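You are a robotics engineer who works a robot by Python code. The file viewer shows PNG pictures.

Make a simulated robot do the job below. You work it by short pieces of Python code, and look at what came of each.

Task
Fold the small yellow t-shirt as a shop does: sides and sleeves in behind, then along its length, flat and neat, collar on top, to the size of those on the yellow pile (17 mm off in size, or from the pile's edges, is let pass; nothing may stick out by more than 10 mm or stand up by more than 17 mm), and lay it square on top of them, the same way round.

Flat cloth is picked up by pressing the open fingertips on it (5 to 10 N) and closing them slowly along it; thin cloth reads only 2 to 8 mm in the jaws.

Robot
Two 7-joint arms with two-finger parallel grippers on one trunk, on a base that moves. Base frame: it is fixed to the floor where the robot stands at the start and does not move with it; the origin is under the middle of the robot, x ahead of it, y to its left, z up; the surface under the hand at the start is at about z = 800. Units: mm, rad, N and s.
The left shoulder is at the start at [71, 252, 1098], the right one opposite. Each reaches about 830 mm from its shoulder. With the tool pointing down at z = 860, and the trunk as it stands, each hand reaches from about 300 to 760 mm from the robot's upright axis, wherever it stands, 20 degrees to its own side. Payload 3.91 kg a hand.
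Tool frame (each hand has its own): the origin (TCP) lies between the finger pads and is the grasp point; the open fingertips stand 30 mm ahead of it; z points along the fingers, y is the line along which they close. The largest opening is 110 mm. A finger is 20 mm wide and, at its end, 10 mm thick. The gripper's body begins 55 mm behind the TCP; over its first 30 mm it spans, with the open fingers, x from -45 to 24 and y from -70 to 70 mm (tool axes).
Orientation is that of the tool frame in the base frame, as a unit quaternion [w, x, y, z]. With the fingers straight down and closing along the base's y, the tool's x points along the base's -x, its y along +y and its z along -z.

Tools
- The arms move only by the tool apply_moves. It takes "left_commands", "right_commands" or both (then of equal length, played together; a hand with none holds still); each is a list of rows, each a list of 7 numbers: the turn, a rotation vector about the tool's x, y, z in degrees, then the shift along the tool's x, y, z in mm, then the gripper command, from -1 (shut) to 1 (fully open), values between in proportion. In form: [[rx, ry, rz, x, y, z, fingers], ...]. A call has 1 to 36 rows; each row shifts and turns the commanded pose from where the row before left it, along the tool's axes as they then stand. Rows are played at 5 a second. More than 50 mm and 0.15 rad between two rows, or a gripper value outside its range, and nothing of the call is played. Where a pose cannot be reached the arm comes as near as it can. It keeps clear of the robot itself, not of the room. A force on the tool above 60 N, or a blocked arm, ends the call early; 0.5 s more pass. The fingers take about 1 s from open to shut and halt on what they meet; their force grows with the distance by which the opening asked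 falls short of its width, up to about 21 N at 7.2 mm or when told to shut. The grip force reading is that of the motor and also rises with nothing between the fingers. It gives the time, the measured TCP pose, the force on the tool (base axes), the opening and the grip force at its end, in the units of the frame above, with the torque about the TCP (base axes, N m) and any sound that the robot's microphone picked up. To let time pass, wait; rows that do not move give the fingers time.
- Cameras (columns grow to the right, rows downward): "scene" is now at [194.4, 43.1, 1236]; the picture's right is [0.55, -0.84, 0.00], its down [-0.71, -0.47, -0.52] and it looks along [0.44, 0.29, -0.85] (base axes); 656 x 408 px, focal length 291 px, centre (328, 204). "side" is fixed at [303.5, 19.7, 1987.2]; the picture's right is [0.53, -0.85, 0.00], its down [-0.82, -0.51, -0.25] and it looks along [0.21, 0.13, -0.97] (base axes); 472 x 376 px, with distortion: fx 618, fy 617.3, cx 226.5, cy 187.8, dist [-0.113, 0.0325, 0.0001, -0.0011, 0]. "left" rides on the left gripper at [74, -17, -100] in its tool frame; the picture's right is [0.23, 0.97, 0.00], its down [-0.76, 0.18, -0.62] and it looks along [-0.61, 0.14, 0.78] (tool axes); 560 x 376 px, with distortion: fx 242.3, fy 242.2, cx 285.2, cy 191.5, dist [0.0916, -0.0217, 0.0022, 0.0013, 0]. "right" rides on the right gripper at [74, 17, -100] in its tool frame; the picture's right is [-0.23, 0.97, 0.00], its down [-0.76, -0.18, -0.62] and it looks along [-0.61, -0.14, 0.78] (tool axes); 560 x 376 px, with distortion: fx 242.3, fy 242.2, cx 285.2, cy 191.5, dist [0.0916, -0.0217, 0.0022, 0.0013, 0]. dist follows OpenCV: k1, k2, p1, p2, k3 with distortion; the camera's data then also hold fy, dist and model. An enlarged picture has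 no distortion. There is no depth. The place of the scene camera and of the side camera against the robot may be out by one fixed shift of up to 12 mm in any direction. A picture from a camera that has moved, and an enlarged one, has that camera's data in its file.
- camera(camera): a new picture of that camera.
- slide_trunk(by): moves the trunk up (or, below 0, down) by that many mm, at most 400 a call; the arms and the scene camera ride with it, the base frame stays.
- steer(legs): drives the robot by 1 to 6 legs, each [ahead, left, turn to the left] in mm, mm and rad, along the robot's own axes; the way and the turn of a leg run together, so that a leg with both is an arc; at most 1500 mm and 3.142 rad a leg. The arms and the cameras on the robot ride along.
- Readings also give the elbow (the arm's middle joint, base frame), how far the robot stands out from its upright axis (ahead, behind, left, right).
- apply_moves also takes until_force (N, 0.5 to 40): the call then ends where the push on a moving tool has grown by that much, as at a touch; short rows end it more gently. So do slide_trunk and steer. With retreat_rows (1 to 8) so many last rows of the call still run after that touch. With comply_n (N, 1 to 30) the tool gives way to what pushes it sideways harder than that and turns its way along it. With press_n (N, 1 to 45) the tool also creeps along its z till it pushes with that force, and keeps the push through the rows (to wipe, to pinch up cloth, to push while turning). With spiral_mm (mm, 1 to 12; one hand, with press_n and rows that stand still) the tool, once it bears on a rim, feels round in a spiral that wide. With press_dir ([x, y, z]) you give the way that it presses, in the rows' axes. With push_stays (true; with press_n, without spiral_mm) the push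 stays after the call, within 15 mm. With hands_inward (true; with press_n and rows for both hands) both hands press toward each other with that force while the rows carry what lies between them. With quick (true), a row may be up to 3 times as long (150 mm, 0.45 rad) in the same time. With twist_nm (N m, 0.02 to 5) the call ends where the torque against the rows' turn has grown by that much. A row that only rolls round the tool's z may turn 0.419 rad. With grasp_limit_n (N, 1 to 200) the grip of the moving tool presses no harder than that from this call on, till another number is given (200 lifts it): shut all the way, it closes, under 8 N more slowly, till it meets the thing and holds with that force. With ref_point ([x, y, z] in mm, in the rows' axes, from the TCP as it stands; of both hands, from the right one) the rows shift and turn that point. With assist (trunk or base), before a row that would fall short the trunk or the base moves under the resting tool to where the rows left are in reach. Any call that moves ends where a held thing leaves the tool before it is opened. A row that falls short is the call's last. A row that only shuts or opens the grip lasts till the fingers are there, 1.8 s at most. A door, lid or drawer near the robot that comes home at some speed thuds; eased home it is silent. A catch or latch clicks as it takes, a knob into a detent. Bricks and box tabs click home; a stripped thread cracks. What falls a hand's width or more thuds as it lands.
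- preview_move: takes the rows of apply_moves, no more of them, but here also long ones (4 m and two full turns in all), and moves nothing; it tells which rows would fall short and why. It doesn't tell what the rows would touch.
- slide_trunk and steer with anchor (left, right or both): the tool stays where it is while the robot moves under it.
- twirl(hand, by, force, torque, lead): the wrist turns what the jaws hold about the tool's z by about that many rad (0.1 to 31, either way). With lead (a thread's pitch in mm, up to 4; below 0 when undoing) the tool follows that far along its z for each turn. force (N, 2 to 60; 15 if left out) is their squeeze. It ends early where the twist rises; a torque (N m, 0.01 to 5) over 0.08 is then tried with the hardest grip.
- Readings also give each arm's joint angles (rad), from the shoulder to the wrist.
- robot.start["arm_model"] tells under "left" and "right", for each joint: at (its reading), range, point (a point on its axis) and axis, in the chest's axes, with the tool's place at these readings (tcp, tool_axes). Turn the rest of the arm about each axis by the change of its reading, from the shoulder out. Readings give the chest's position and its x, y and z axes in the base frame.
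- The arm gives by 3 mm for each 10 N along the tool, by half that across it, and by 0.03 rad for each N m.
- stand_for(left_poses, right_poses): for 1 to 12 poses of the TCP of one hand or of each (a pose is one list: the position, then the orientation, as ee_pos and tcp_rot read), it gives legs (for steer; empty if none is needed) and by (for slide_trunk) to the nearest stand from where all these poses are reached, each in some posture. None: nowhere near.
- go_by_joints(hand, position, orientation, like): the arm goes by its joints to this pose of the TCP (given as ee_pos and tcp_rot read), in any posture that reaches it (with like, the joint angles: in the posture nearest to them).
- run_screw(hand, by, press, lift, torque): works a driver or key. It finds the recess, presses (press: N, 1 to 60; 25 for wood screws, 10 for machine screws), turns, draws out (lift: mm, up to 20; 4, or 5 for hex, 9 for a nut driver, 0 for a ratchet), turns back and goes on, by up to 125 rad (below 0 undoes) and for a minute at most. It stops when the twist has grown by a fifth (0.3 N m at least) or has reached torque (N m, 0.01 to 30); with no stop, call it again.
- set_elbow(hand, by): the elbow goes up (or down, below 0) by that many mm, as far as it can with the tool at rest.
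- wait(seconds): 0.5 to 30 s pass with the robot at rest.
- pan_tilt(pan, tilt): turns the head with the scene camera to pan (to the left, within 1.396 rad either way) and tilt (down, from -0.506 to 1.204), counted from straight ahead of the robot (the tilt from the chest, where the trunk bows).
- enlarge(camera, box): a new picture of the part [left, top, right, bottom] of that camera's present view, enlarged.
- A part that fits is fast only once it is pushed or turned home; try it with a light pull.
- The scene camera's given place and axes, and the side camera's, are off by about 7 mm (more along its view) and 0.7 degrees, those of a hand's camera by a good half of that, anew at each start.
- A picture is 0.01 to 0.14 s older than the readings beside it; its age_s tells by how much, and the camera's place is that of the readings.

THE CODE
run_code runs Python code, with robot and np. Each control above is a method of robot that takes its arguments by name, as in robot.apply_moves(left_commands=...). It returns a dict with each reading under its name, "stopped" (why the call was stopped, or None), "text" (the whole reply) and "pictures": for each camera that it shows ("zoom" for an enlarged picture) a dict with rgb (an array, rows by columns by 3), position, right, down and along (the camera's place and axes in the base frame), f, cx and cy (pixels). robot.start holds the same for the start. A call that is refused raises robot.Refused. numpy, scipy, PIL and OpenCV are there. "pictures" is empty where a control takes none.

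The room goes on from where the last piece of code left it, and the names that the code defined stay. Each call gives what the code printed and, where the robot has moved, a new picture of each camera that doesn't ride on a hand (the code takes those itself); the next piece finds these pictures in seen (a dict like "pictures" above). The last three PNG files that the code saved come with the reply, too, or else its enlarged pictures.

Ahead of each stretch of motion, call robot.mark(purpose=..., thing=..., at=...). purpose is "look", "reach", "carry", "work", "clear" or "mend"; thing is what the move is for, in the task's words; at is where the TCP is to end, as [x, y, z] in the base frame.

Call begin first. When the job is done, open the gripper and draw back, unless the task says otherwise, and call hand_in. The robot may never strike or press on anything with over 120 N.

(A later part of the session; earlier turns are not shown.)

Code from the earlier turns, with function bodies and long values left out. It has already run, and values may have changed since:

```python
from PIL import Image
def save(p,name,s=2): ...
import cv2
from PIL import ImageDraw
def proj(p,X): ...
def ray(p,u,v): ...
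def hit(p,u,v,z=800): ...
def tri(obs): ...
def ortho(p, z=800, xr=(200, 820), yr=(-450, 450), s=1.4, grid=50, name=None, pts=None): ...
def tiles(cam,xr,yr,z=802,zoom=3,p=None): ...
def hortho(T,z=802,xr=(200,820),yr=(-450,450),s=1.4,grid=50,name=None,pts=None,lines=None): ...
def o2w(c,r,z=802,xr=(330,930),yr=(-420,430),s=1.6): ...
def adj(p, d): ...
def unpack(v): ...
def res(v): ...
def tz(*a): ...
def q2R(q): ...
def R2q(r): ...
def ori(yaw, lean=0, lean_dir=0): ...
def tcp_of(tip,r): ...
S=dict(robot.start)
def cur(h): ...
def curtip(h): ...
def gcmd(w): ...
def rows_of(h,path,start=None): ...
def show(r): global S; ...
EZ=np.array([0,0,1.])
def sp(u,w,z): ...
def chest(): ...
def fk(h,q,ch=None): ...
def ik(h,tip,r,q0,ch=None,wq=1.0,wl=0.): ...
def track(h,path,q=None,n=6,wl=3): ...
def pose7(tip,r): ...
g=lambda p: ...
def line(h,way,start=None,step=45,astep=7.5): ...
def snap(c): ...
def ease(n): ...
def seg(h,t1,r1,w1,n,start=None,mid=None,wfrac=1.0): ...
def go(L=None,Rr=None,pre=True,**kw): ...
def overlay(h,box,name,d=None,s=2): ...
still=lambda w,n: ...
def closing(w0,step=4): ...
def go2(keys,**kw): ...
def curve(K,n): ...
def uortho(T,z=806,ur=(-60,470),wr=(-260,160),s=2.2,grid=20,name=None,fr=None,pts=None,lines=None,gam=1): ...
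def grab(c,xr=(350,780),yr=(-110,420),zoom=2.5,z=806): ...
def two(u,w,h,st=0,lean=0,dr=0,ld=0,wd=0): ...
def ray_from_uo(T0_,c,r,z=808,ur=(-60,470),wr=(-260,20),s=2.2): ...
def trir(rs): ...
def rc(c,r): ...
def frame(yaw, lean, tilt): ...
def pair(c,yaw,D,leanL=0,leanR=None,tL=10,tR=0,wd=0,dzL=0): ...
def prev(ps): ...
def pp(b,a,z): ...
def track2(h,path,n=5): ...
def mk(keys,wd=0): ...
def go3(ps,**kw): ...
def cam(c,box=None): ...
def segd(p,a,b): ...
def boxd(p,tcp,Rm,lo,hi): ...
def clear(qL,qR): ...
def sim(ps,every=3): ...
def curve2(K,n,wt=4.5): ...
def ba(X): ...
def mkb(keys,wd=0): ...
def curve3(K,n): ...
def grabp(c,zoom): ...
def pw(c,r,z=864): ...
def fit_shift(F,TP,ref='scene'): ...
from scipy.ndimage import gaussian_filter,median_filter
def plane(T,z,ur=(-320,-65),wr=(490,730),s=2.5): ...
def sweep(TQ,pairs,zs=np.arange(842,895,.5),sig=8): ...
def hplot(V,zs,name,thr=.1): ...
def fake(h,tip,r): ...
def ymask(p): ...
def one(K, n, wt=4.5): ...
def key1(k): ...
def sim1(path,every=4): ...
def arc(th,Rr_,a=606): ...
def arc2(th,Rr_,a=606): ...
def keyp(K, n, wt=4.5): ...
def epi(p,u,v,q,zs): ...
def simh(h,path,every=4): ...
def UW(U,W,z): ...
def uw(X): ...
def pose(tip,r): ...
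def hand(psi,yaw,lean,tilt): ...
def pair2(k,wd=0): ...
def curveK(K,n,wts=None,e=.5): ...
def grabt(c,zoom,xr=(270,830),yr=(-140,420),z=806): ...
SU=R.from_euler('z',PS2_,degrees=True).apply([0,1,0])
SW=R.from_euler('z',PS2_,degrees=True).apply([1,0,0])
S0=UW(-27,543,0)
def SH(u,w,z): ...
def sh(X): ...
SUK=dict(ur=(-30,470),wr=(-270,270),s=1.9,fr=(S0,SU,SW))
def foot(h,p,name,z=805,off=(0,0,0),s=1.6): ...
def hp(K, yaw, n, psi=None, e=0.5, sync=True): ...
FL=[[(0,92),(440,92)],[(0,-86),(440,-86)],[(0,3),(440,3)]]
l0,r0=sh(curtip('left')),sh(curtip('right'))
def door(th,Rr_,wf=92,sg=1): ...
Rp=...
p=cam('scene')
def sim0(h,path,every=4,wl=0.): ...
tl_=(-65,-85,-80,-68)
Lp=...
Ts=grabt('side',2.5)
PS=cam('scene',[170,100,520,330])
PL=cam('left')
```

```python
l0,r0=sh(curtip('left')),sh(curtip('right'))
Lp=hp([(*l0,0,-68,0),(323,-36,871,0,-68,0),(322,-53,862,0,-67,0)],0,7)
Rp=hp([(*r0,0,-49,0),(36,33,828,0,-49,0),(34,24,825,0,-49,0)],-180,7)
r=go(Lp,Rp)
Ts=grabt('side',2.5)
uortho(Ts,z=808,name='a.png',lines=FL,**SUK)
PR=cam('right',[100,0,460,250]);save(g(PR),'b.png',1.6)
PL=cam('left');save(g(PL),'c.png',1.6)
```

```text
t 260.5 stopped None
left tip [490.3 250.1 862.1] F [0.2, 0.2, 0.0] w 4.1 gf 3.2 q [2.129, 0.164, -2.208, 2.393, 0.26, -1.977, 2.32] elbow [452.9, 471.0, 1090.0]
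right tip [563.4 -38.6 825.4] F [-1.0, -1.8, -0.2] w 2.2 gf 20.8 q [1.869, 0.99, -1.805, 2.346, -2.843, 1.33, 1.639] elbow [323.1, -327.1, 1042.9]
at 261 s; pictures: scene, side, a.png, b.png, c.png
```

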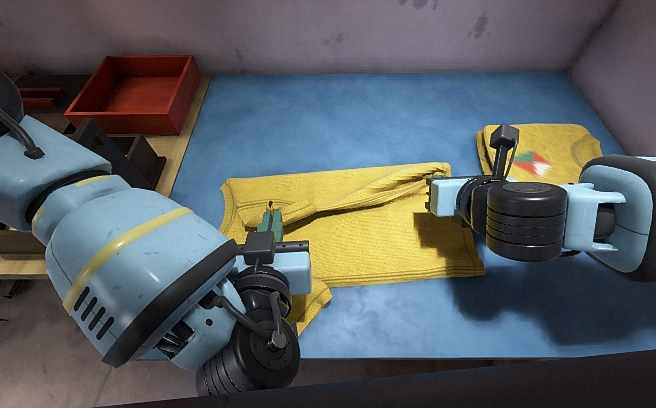

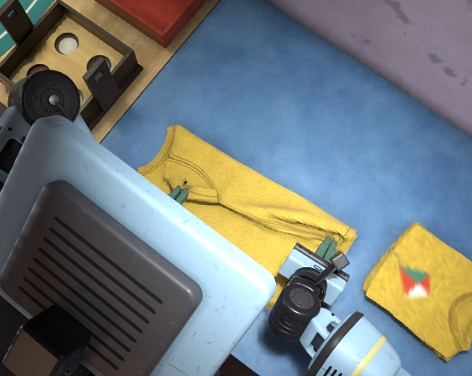

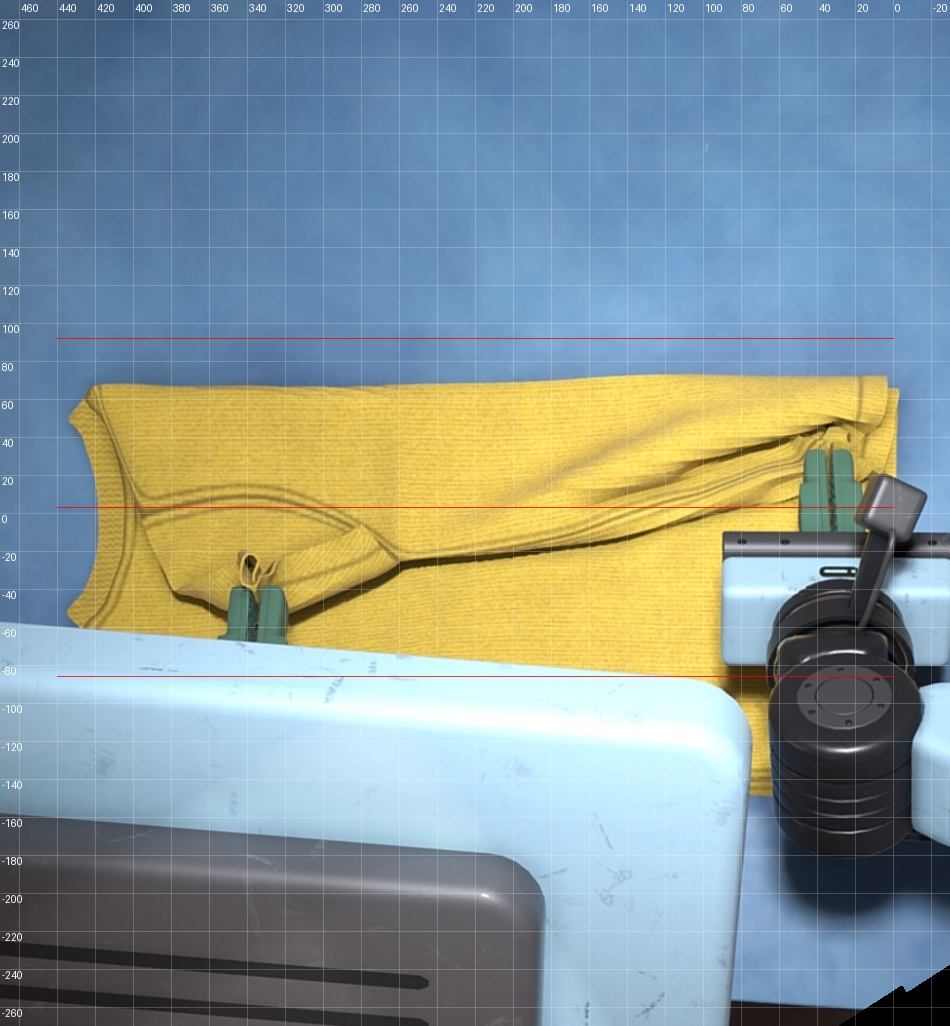

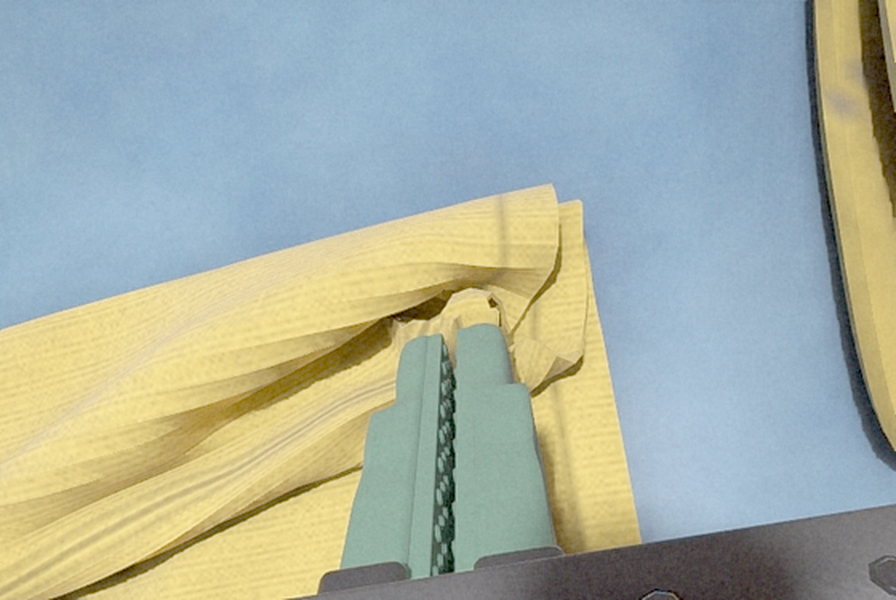

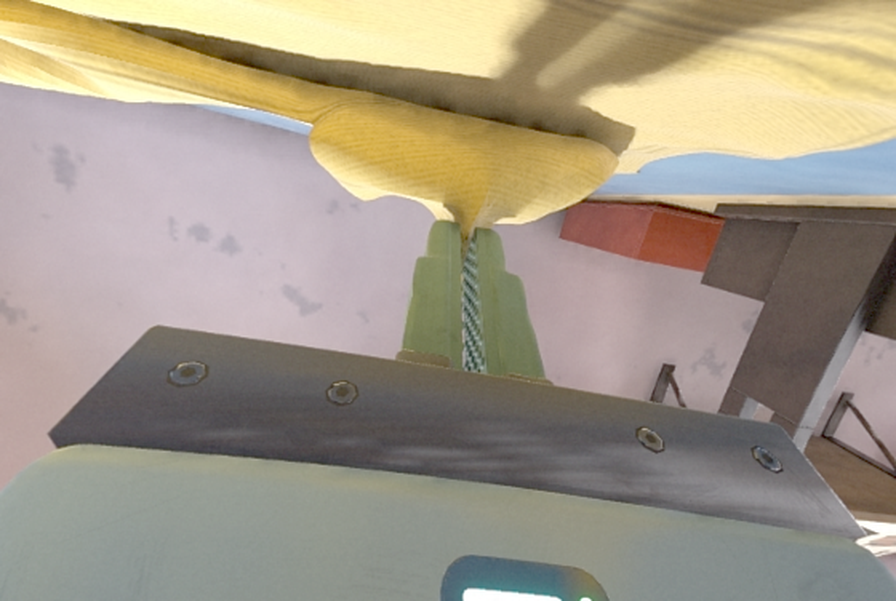

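```python
l0,r0=sh(curtip('left')),sh(curtip('right'))
Lp=hp([(*l0,0,-67,0),(324,-22,880,0,-70,0),(325,12,890,0,-74,0)],0,9)
Rp=hp([(*r0,0,-49,0),(35,42,832,0,-49,0),(35,60,838,0,-49,0)],-180,9)
r=go(Lp,Rp)
Ts=grabt('side',2.5)
uortho(Ts,z=808,name='a.png',lines=FL,**SUK)
PS=cam('scene',[170,100,520,330]);save(g(PS),'b.png',1.6)
```

```text
t 263.2 stopped None
left tip [555.8 252.1 889.7] F [0.0, 0.1, -0.5] w 4.1 gf 3.2 q [2.227, 0.222, -2.227, 2.274, 0.197, -1.831, 2.281] elbow [450.1, 490.0, 1122.0]
right tip [599.2 -37.5 838.3] F [-1.3, -1.6, -0.4] w 2.2 gf 21.1 q [1.927, 0.953, -1.782, 2.244, -2.756, 1.269, 1.588] elbow [335.1, -318.9, 1053.9]
at 264 s; pictures: scene, side, a.png, b.png
```

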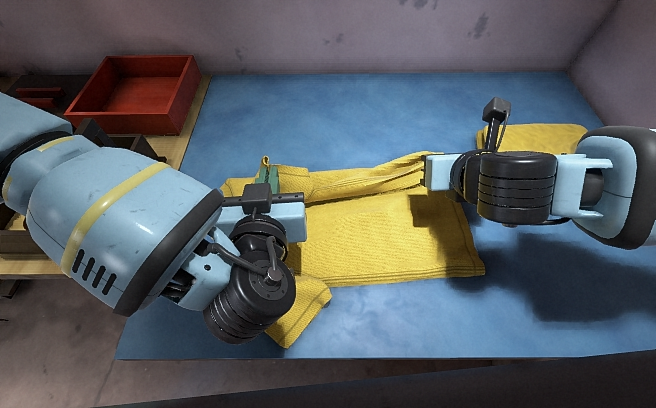

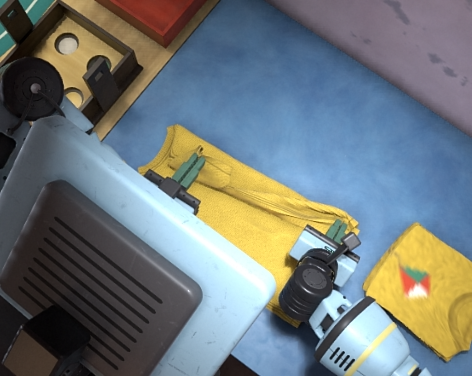

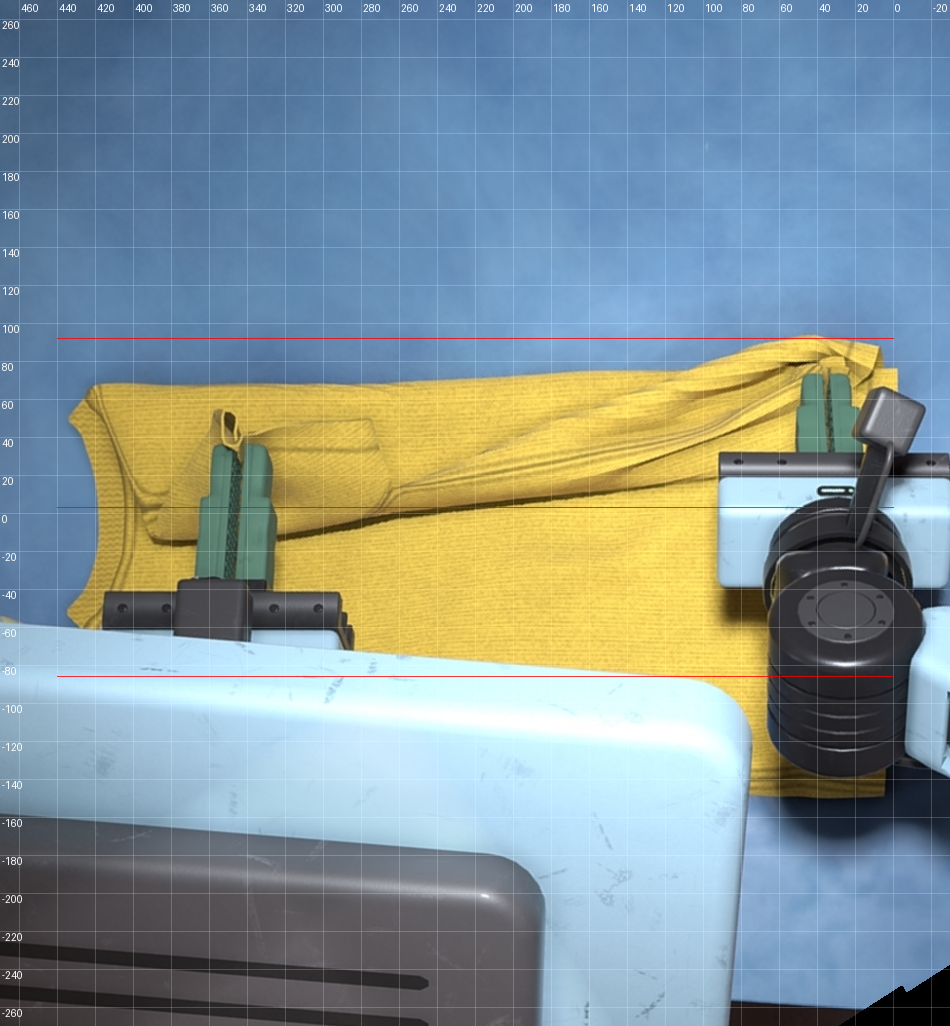

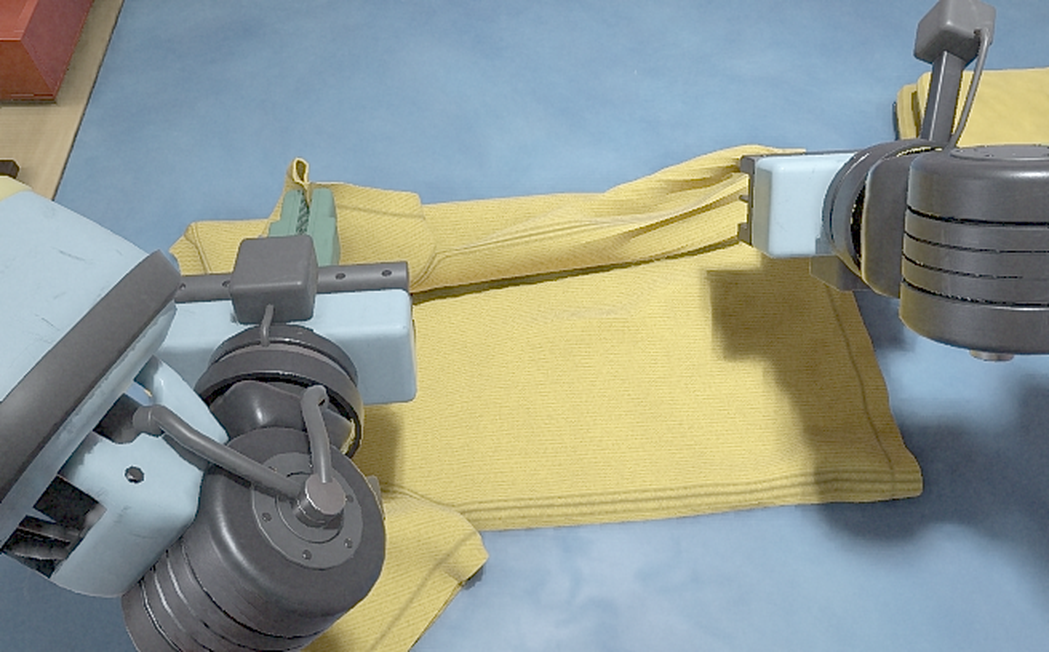

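```python
l0,r0=sh(curtip('left')),sh(curtip('right'))
Lp=hp([(*l0,0,-74,0),(324,60,925,0,-78,0),(323,125,930,0,-62,0),(322,182,900,0,-44,0)],0,14)
Rp=hp([(*r0,0,-49,0),(36,78,850,0,-45,0),(36,100,853,0,-36,0),(36,122,845,0,-25,0)],-180,14)
r=go(Lp,Rp)
PS=cam('scene',[170,60,520,290]);save(g(PS),'b.png',1.6)
```

```text
t 267.0 stopped None
left tip [725.3 248.  899.7] F [0.4, 0.2, 0.1] w 4.1 gf 3.2 q [2.356, 0.274, -2.053, 1.587, 0.983, -1.025, 1.593] elbow [439.9, 504.1, 1169.9]
right tip [661.  -38.  844.2] F [-0.6, -0.8, -0.5] w 2.2 gf 21.3 q [2.075, 0.78, -1.71, 1.773, -1.998, 1.208, 1.11] elbow [379.9, -277.0, 1090.1]
at 267 s; pictures: scene, side, b.png
```

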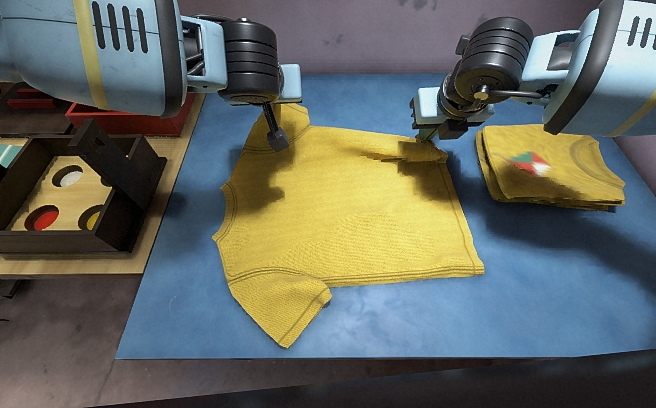

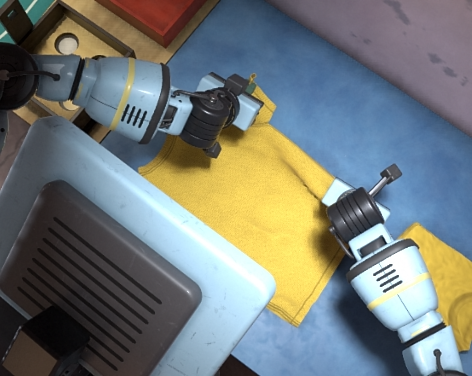

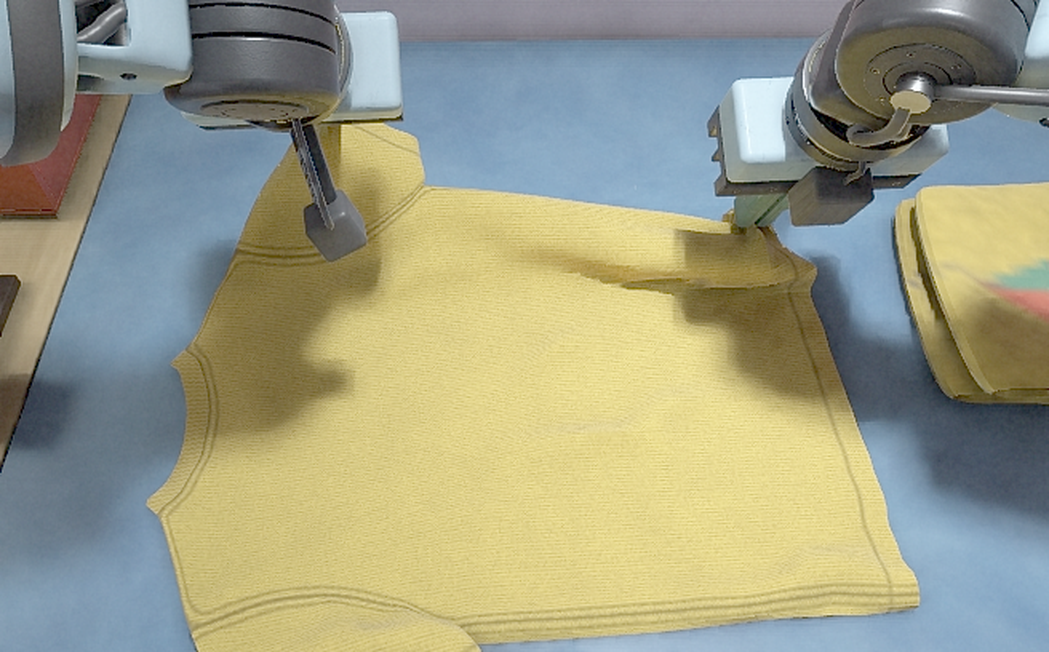

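```python
l0,r0=sh(curtip('left')),sh(curtip('right'))
Lp=hp([(*l0,0,-44,0),(322,190,893,0,-42,0)],0,4)
Rp=hp([(*r0,0,-25,0),(32,146,830,0,-18,0)],-180,4)
r=go(Lp,Rp)
PR=cam('right',[100,0,460,250]);save(g(PR),'a.png',1.6)
PS=cam('scene',[330,90,490,200]);save(g(PS),'b.png',1.6)
```

```text
t 268.7 stopped None
left tip [733.7 247.3 893. ] F [0.0, 0.2, -0.2] w 4.1 gf 3.2 q [2.337, 0.26, -2.044, 1.52, 1.044, -1.002, 1.517] elbow [442.0, 499.0, 1163.9]
right tip [685.7 -42.2 829.9] F [-0.6, -0.1, 0.2] w 2.2 gf 20.6 q [2.058, 0.688, -1.695, 1.546, -1.85, 1.234, 0.937] elbow [398.0, -252.9, 1085.0]
at 269 s; pictures: scene, side, a.png, b.png
```

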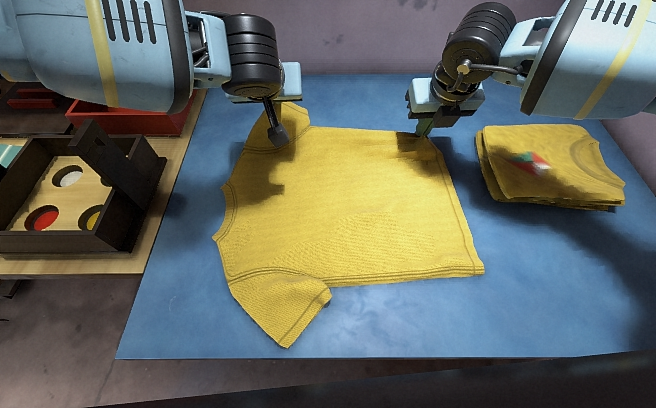

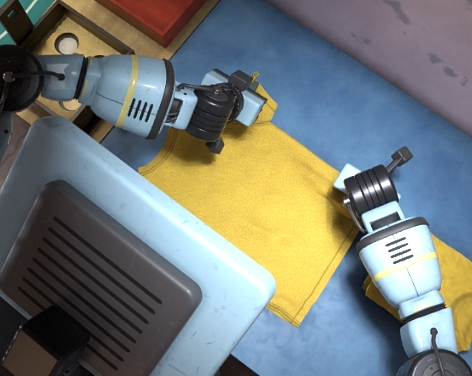

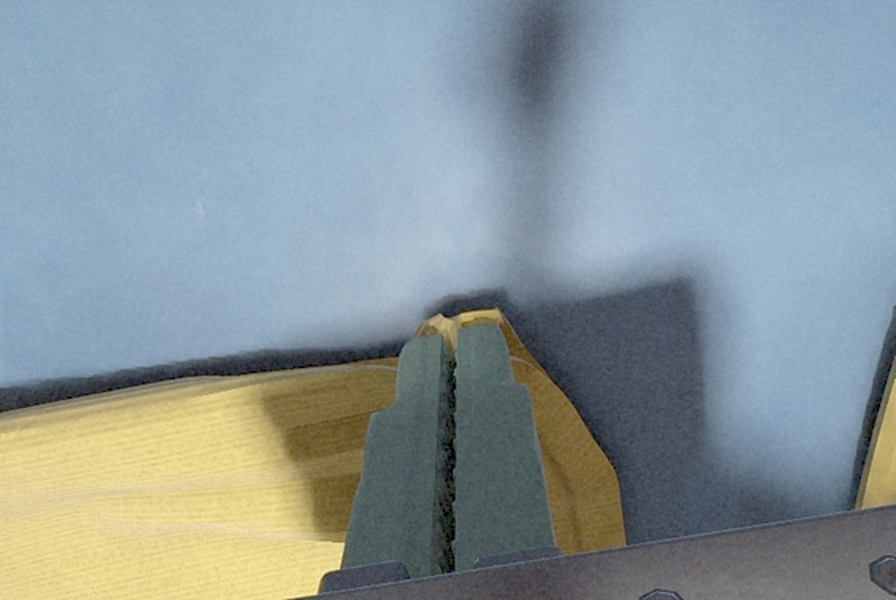

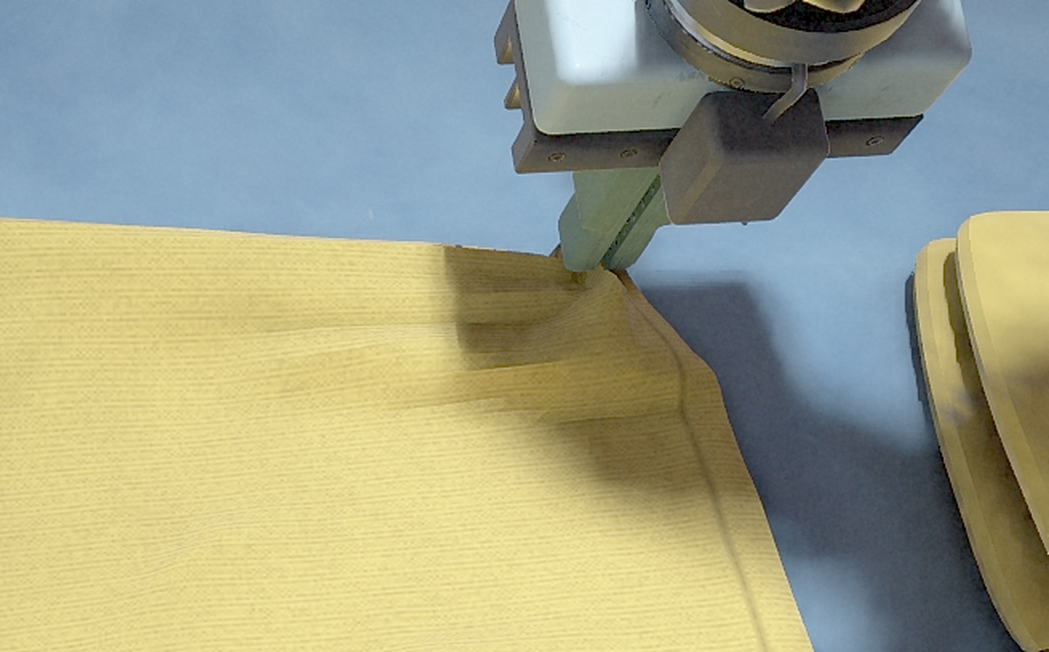

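```python
l0,r0=sh(curtip('left')),sh(curtip('right'))
Lp=hp([(*l0,0,-42,0),(323,146,928,0,-65,0),(324,96,934,0,-84,0),(324,46,914,0,-82,0),(324,3,876,0,-72,0)],0,20)
Rp=hp([(*r0,0,-18,0),(31,124,853,0,-32,0),(31,99,860,0,-44,0),(31,74,851,0,-48,0),(31,52,833,0,-50,0)],-180,20)
r=go(Lp,Rp)
Ts=grabt('side',2.5)
uortho(Ts,z=808,name='a.png',lines=FL,**SUK)
PS=cam('scene',[170,100,520,330]);save(g(PS),'b.png',1.6)
```

```text
t 273.5 stopped None
left tip [546.2 251.3 875.5] F [0.0, 0.0, -0.1] w 4.1 gf 2.6 q [2.175, 0.23, -2.215, 2.281, 0.176, -1.843, 2.258] elbow [450.1, 492.2, 1105.0]
right tip [590.7 -42.1 832.6] F [-1.2, -1.4, -0.2] w 2.2 gf 21.2 q [1.916, 0.976, -1.81, 2.272, -2.81, 1.267, 1.611] elbow [329.1, -323.9, 1052.0]
at 274 s; pictures: scene, side, a.png, b.png
```

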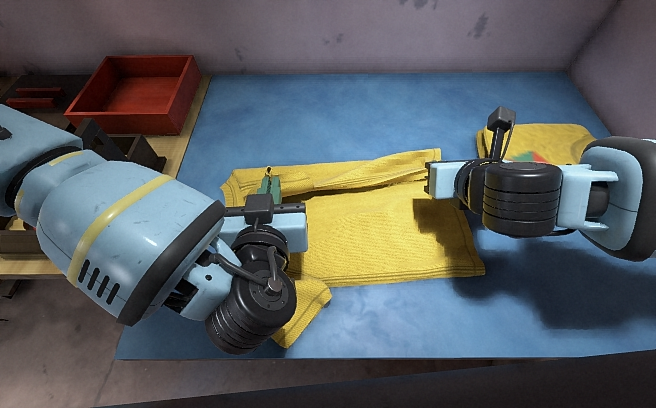

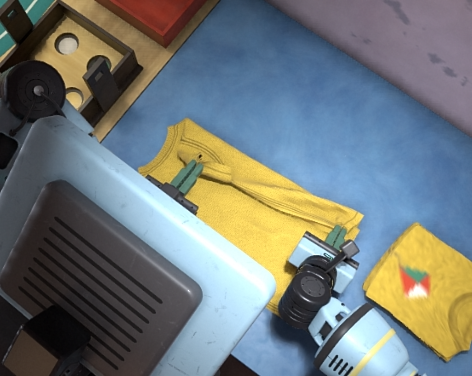

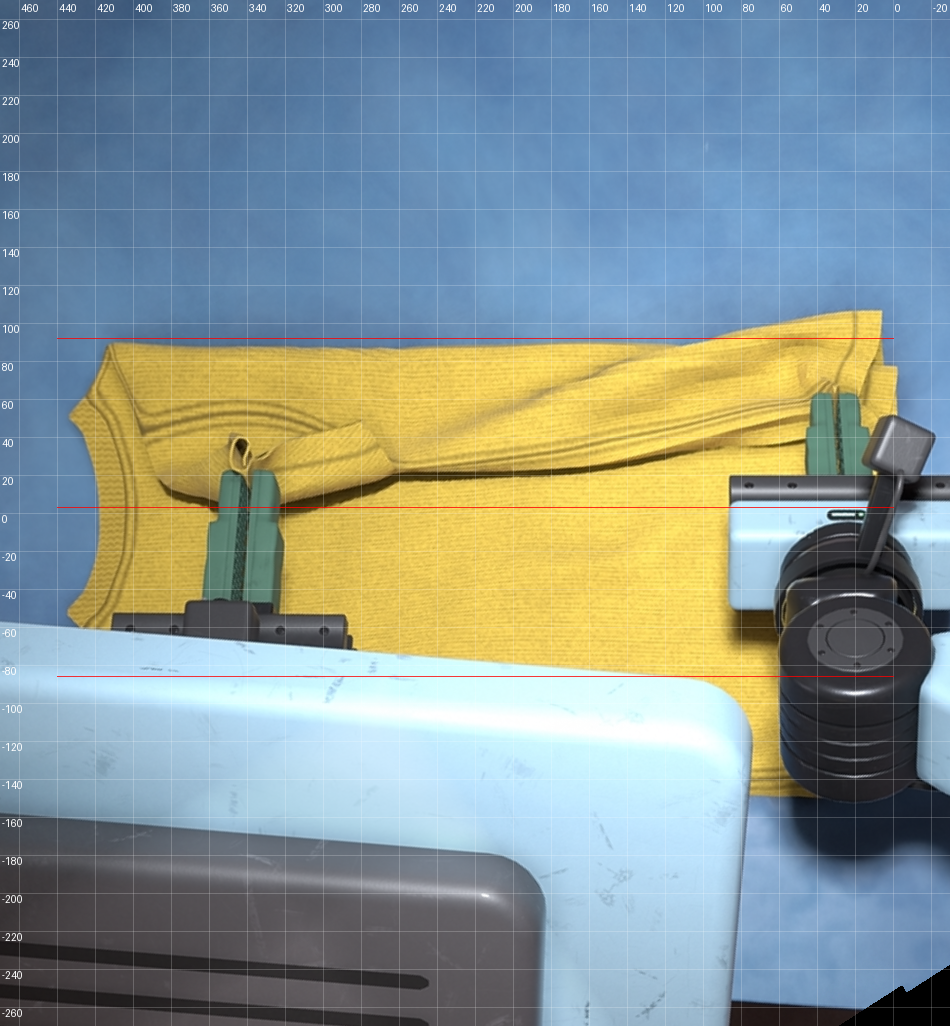

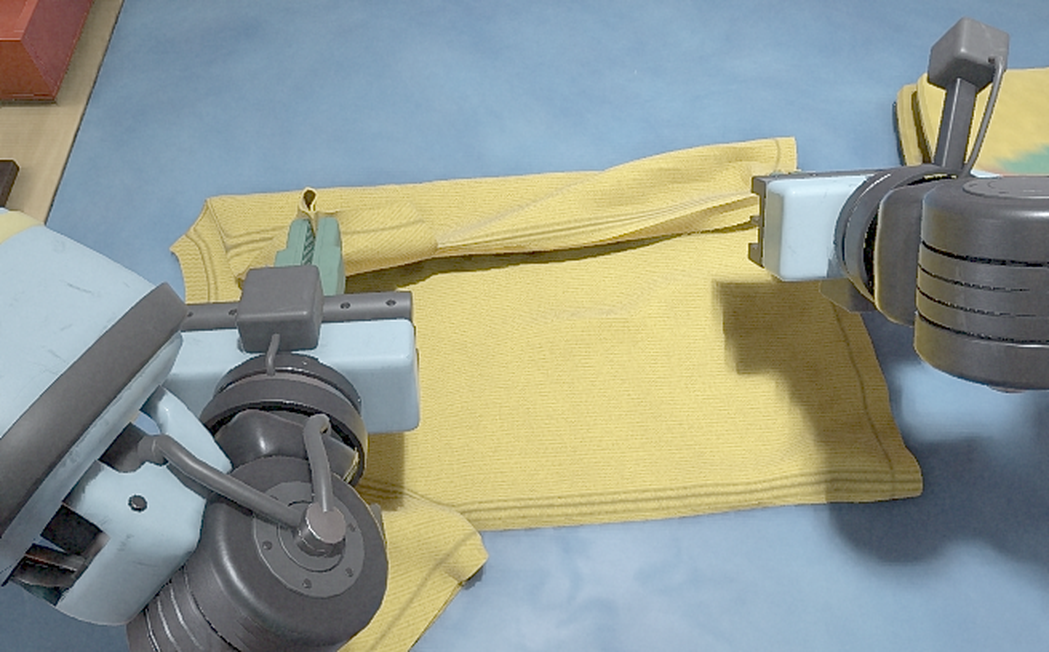

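```python
l0,r0=sh(curtip('left')),sh(curtip('right'))
Lp=hp([(*l0,0,-72,0),(324,-5,867,0,-70,0)],0,3)
Rp=hp([(*r0,0,-50,0),(31,43,827,0,-49,0)],-180,3)
Lp+=[(Lp[-1][0],Lp[-1][1],14),(Lp[-1][0],Lp[-1][1],26)];Rp+=[(Rp[-1][0],Rp[-1][1],14),(Rp[-1][0],Rp[-1][1],26)]
Lp+=hp([(324,-5,867,0,-70,26),(326,-40,885,0,-60,28),(330,-70,920,5,-35,30),(335,-95,945,12,-10,30)],0,14)
Rp+=hp([(31,43,827,0,-49,26),(30,20,848,0,-42,28),(26,-15,885,0,-22,30),(22,-50,905,0,-3,30)],-180,14)
robot.mark(purpose='clear',thing='small yellow t-shirt: far flap',at=[float(x) for x in tcp_of(Lp[-1][0],Lp[-1][1])])
r=go(Lp,Rp)
Ts=grabt('side',2.5)
uortho(Ts,z=808,name='a.png',lines=FL,**SUK)
PS=cam('scene',[170,100,520,330]);save(g(PS),'b.png',1.6)
```

```text
t 278.1 stopped None
left tip [448.  264.  945.6] F [-0.4, 0.3, -0.2] w 29.2 gf 0.1 q [2.251, 0.653, -1.525, 2.276, 1.576, -1.398, 1.646] elbow [399.0, 618.2, 1144.0]
right tip [489.6 -49.4 906. ] F [-0.1, 0.0, -0.5] w 29.2 gf 0.2 q [2.211, 0.974, -1.618, 2.15, -1.532, 1.553, 1.196] elbow [332.9, -323.0, 1121.1]
at 278 s; pictures: scene, side, a.png, b.png
```

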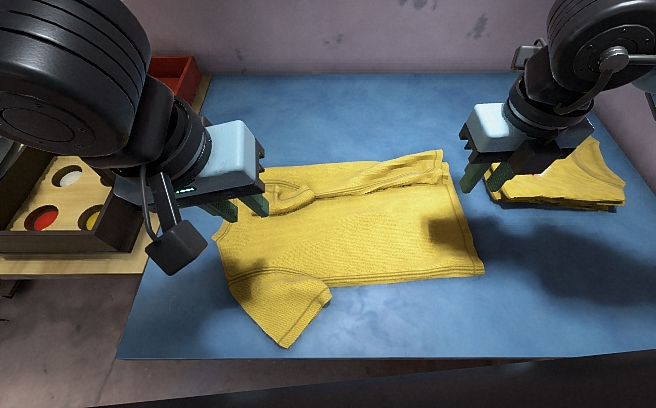

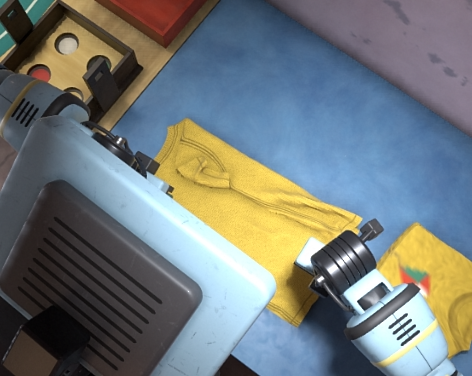

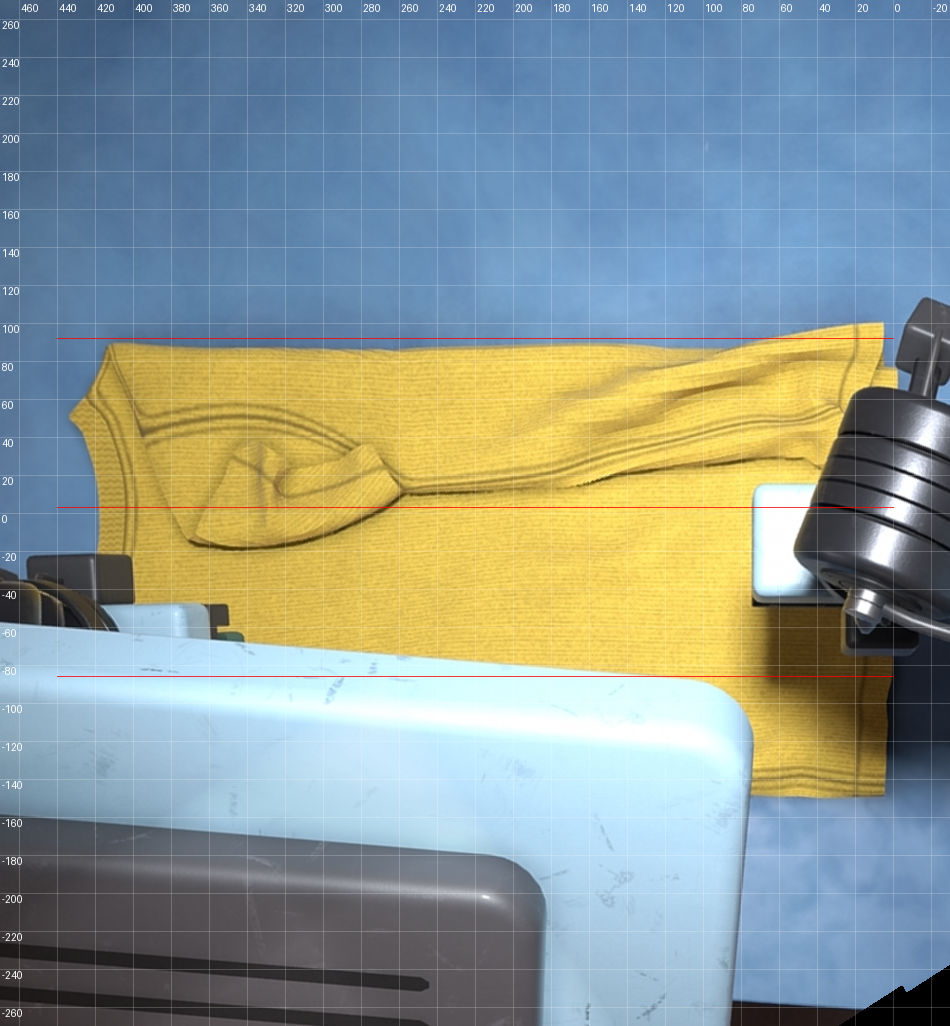

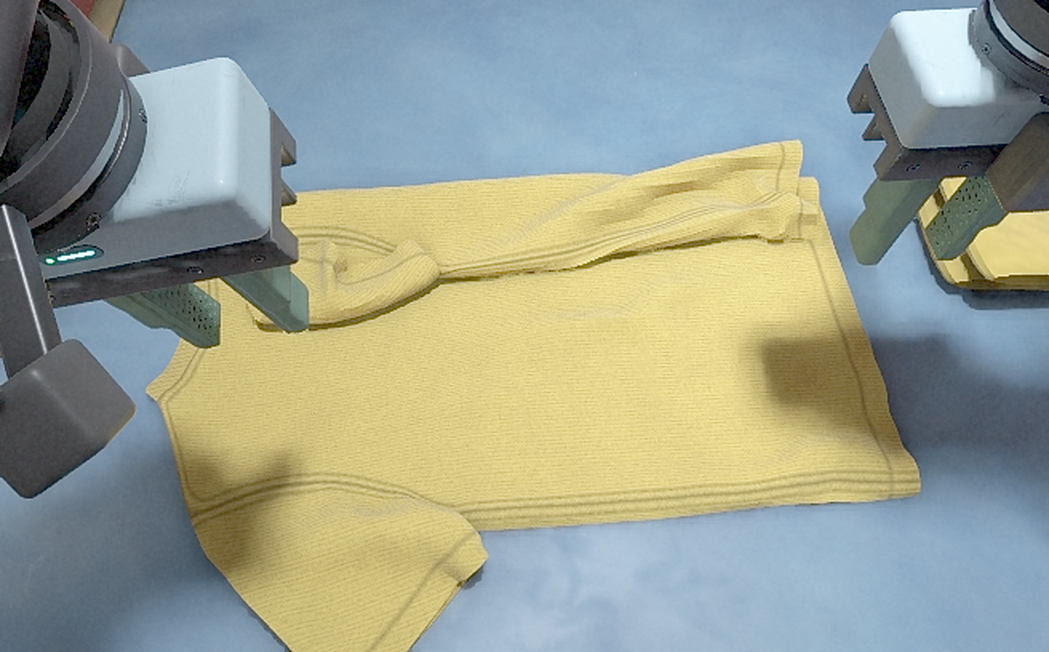

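```python
PS=cam('scene',[235,160,335,230]);save(g(PS),'a.png',1.6)
PS2=cam('scene',[350,135,470,205]);save(g(PS2),'b.png',1.6)
PR=cam('right');save(g(PR),'c.png',1.8)
```

```text
at 278 s; pictures: a.png, b.png, c.png
```

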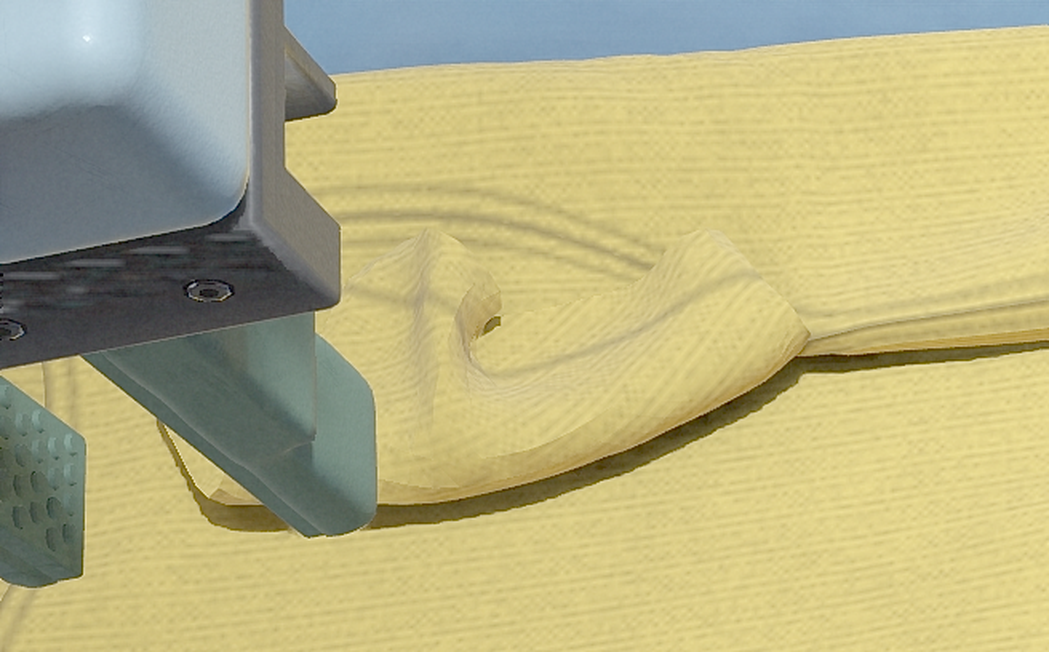

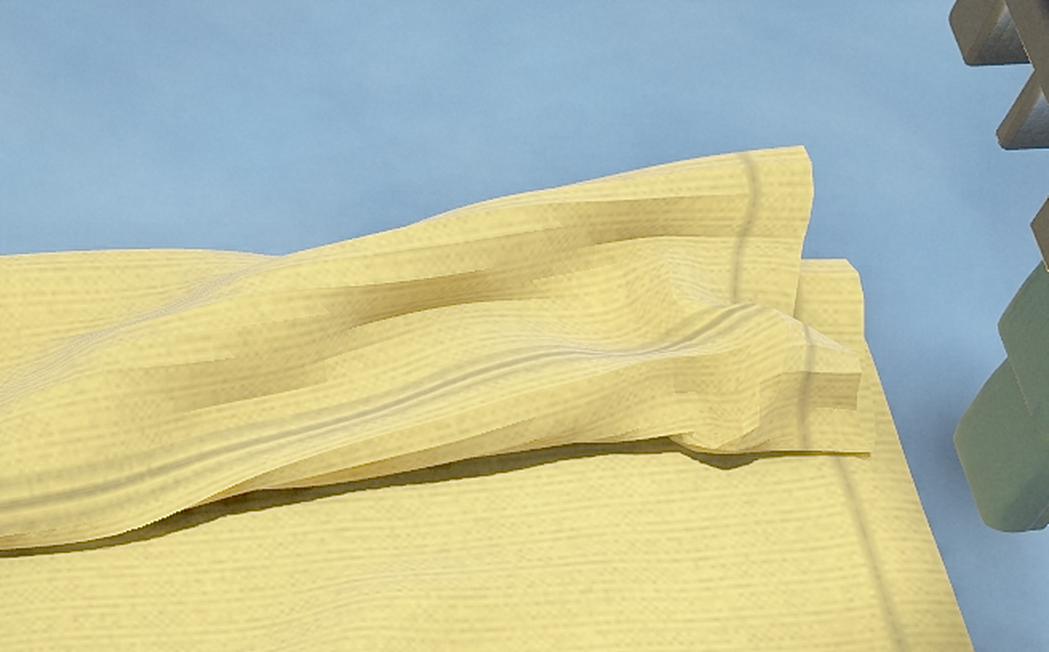

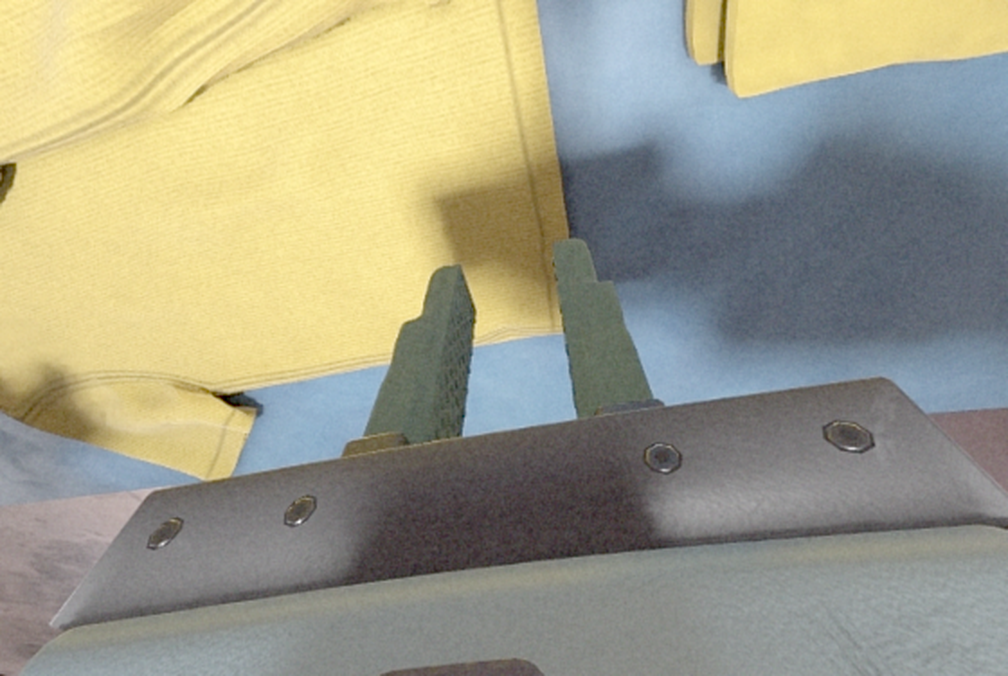

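```python
def plane2(T,z,fr,ur,wr,s=2.):
    O_,A,B=fr;H=int((wr[1]-wr[0])*s);W=int((ur[1]-ur[0])*s)
    X=O_+(wr[1]-(np.arange(H)+.5)/s)[:,None,None]*B+(ur[1]-(np.arange(W)+.5)/s)[None,:,None]*A+z*EZ
    acc=np.zeros((H,W),np.float32);ws=np.zeros((H,W),np.float32)
    for p in T:
        if 'hp' not in p:
            y=np.log(p['rgb'][...,:2].astype(np.float32).sum(-1)+10);p['hp']=cv2.GaussianBlur(y,(0,0),.7)-cv2.GaussianBlur(y,(0,0),8)
        uv=proj(p,X).astype(np.float32);h,w=p['hp'].shape
        wt=np.clip(np.minimum(np.minimum(uv[...,0],w-1-uv[...,0]),np.minimum(uv[...,1],h-1-uv[...,1])),0,30)
        acc+=cv2.remap(p['hp'],uv[...,0],uv[...,1],cv2.INTER_LINEAR)*wt;ws+=wt
    im=acc/np.maximum(ws,1e-6);im=cv2.GaussianBlur(im,(0,0),.7)-cv2.GaussianBlur(im,(0,0),3.5)
    return im/np.sqrt(cv2.GaussianBlur(im*im,(0,0),5)+1e-6),ws>0
def hmap(T1,T2,fr,ur,wr,zs,name,sig=7,thr=.1,s=2.,step=10,k=1.25,lo=None,hi=None):
    V=[]
    for z in zs:
        a,ma=plane2(T1,z,fr,ur,wr,s);b,mb=plane2(T2,z,fr,ur,wr,s);V.append(cv2.GaussianBlur(a*b*(ma&mb),(0,0),sig))
    V=gaussian_filter(np.array(V),(1,0,0));Hm=zs[V.argmax(0)];C=V.max(0);lo=lo or zs[0];hi=hi or zs[-1]
    im=cv2.applyColorMap(np.clip((Hm-lo)/(hi-lo)*255,0,255).astype(np.uint8),cv2.COLORMAP_TURBO)[...,::-1].copy();im[C<thr]=0
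    I=Image.fromarray(im).resize((int(im.shape[1]*k),int(im.shape[0]*k)),Image.NEAREST);D=ImageDraw.Draw(I)
    for a in range(int(np.ceil(wr[0]/step))*step+step,int(wr[1]),step):
        D.text((0,(wr[1]-a)*s*k-5),str(a),fill=(255,255,255))
        for b in range(int(np.ceil(ur[0]/step))*step+step,int(ur[1])-step,step):
            i,j=int((wr[1]-a)*s),int((ur[1]-b)*s)
            if C[i,j]>thr: D.text((j*k-6,i*k-5),'%d'%(Hm[i,j]-800),fill=(0,0,0))
    for b in range(int(np.ceil(ur[0]/20))*20,int(ur[1]),20): D.text(((ur[1]-b)*s*k-8,0),str(b),fill=(255,255,255))
    I.save(name);return Hm,C
import time;t0=time.time()
Ts=grabt('side',4,xr=(440,660),yr=(-100,380));Tc=grabt('scene',5,xr=(440,660),yr=(-100,380))
print(len(Ts),len(Tc))
Hm,C=hmap(Ts,Tc,(S0,SU,SW),(-15,445),(-70,115),np.arange(798,845,1.),'a.png',k=1.5);print(time.time()-t0)
```

```text
9 6
16.05140781402588
at 278 s; pictures: a.png
```

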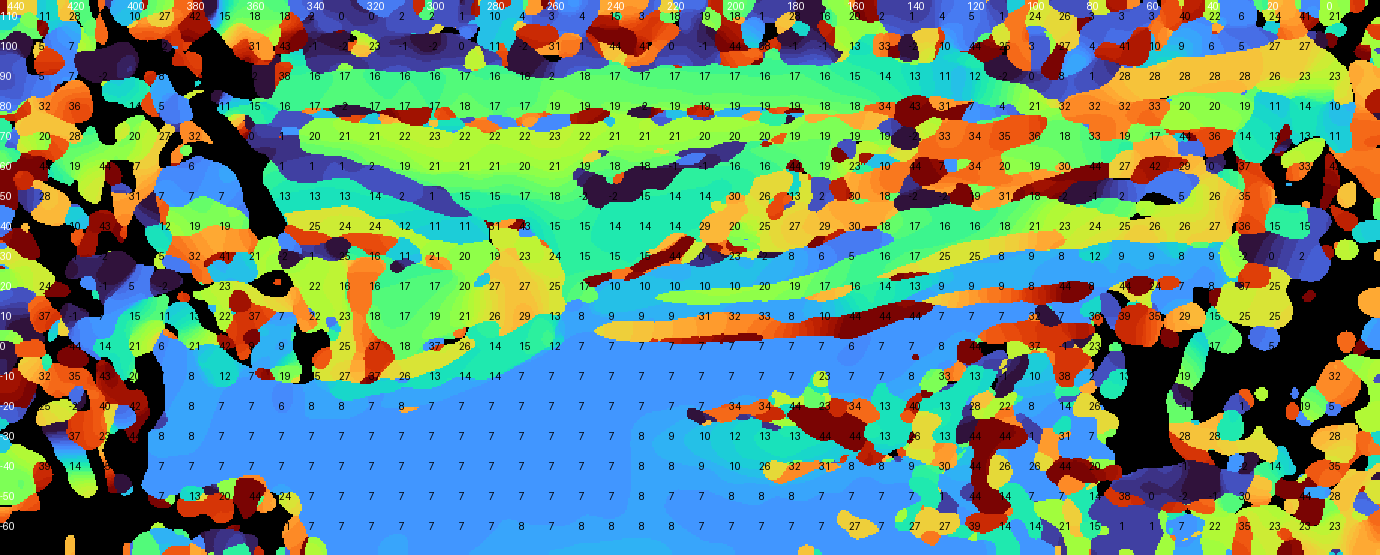

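```python
l0,r0=sh(curtip('left')),sh(curtip('right'))
Lp=hp([(*l0,12,-10,30),(320,0,900,6,-5,42),(308,50,850,0,0,46),(306,52,820.5,0,0,46)],0,14)
Rp=hp([(*r0,0,-3,30),(35,20,885,0,0,38),(46,64,850,0,0,42),(48,68,817,0,0,42)],-180,14)
Lp+=hp([(306,52,820.5,0,0,46),(302,30,818.5,0,0,46),(297,5,818.5,0,0,46)],0,8)
Rp+=hp([(48,68,817,0,0,42),(47,54,815.5,0,0,42),(46,38,815.5,0,0,42)],-180,8)
robot.mark(purpose='work',thing='small yellow t-shirt: smooth the far sleeve and flap',at=[float(x) for x in tcp_of(Lp[-1][0],Lp[-1][1])])
r=go(Lp,Rp)
PL=cam('left',[100,0,460,250]);save(g(PL),'a.png',1.6)
PR=cam('right',[100,0,460,250]);save(g(PR),'b.png',1.6)
PS=cam('scene',[170,100,520,330]);save(g(PS),'c.png',1.6)
```

```text
t 282.9 stopped None
left tip [548.2 225.1 818.5] F [0.3, 0.4, 0.2] w 46.2 gf 0.1 q [2.077, 0.304, -1.726, 1.634, 1.545, -1.415, 1.319] elbow [446.2, 511.0, 1088.0]
right tip [577.4 -27.7 814.5] F [0.1, 0.1, 0.1] w 42.1 gf 0.0 q [2.059, 0.738, -1.712, 1.73, -1.623, 1.414, 1.014] elbow [388.0, -266.0, 1084.9]
at 283 s; pictures: scene, side, a.png, b.png, c.png
```

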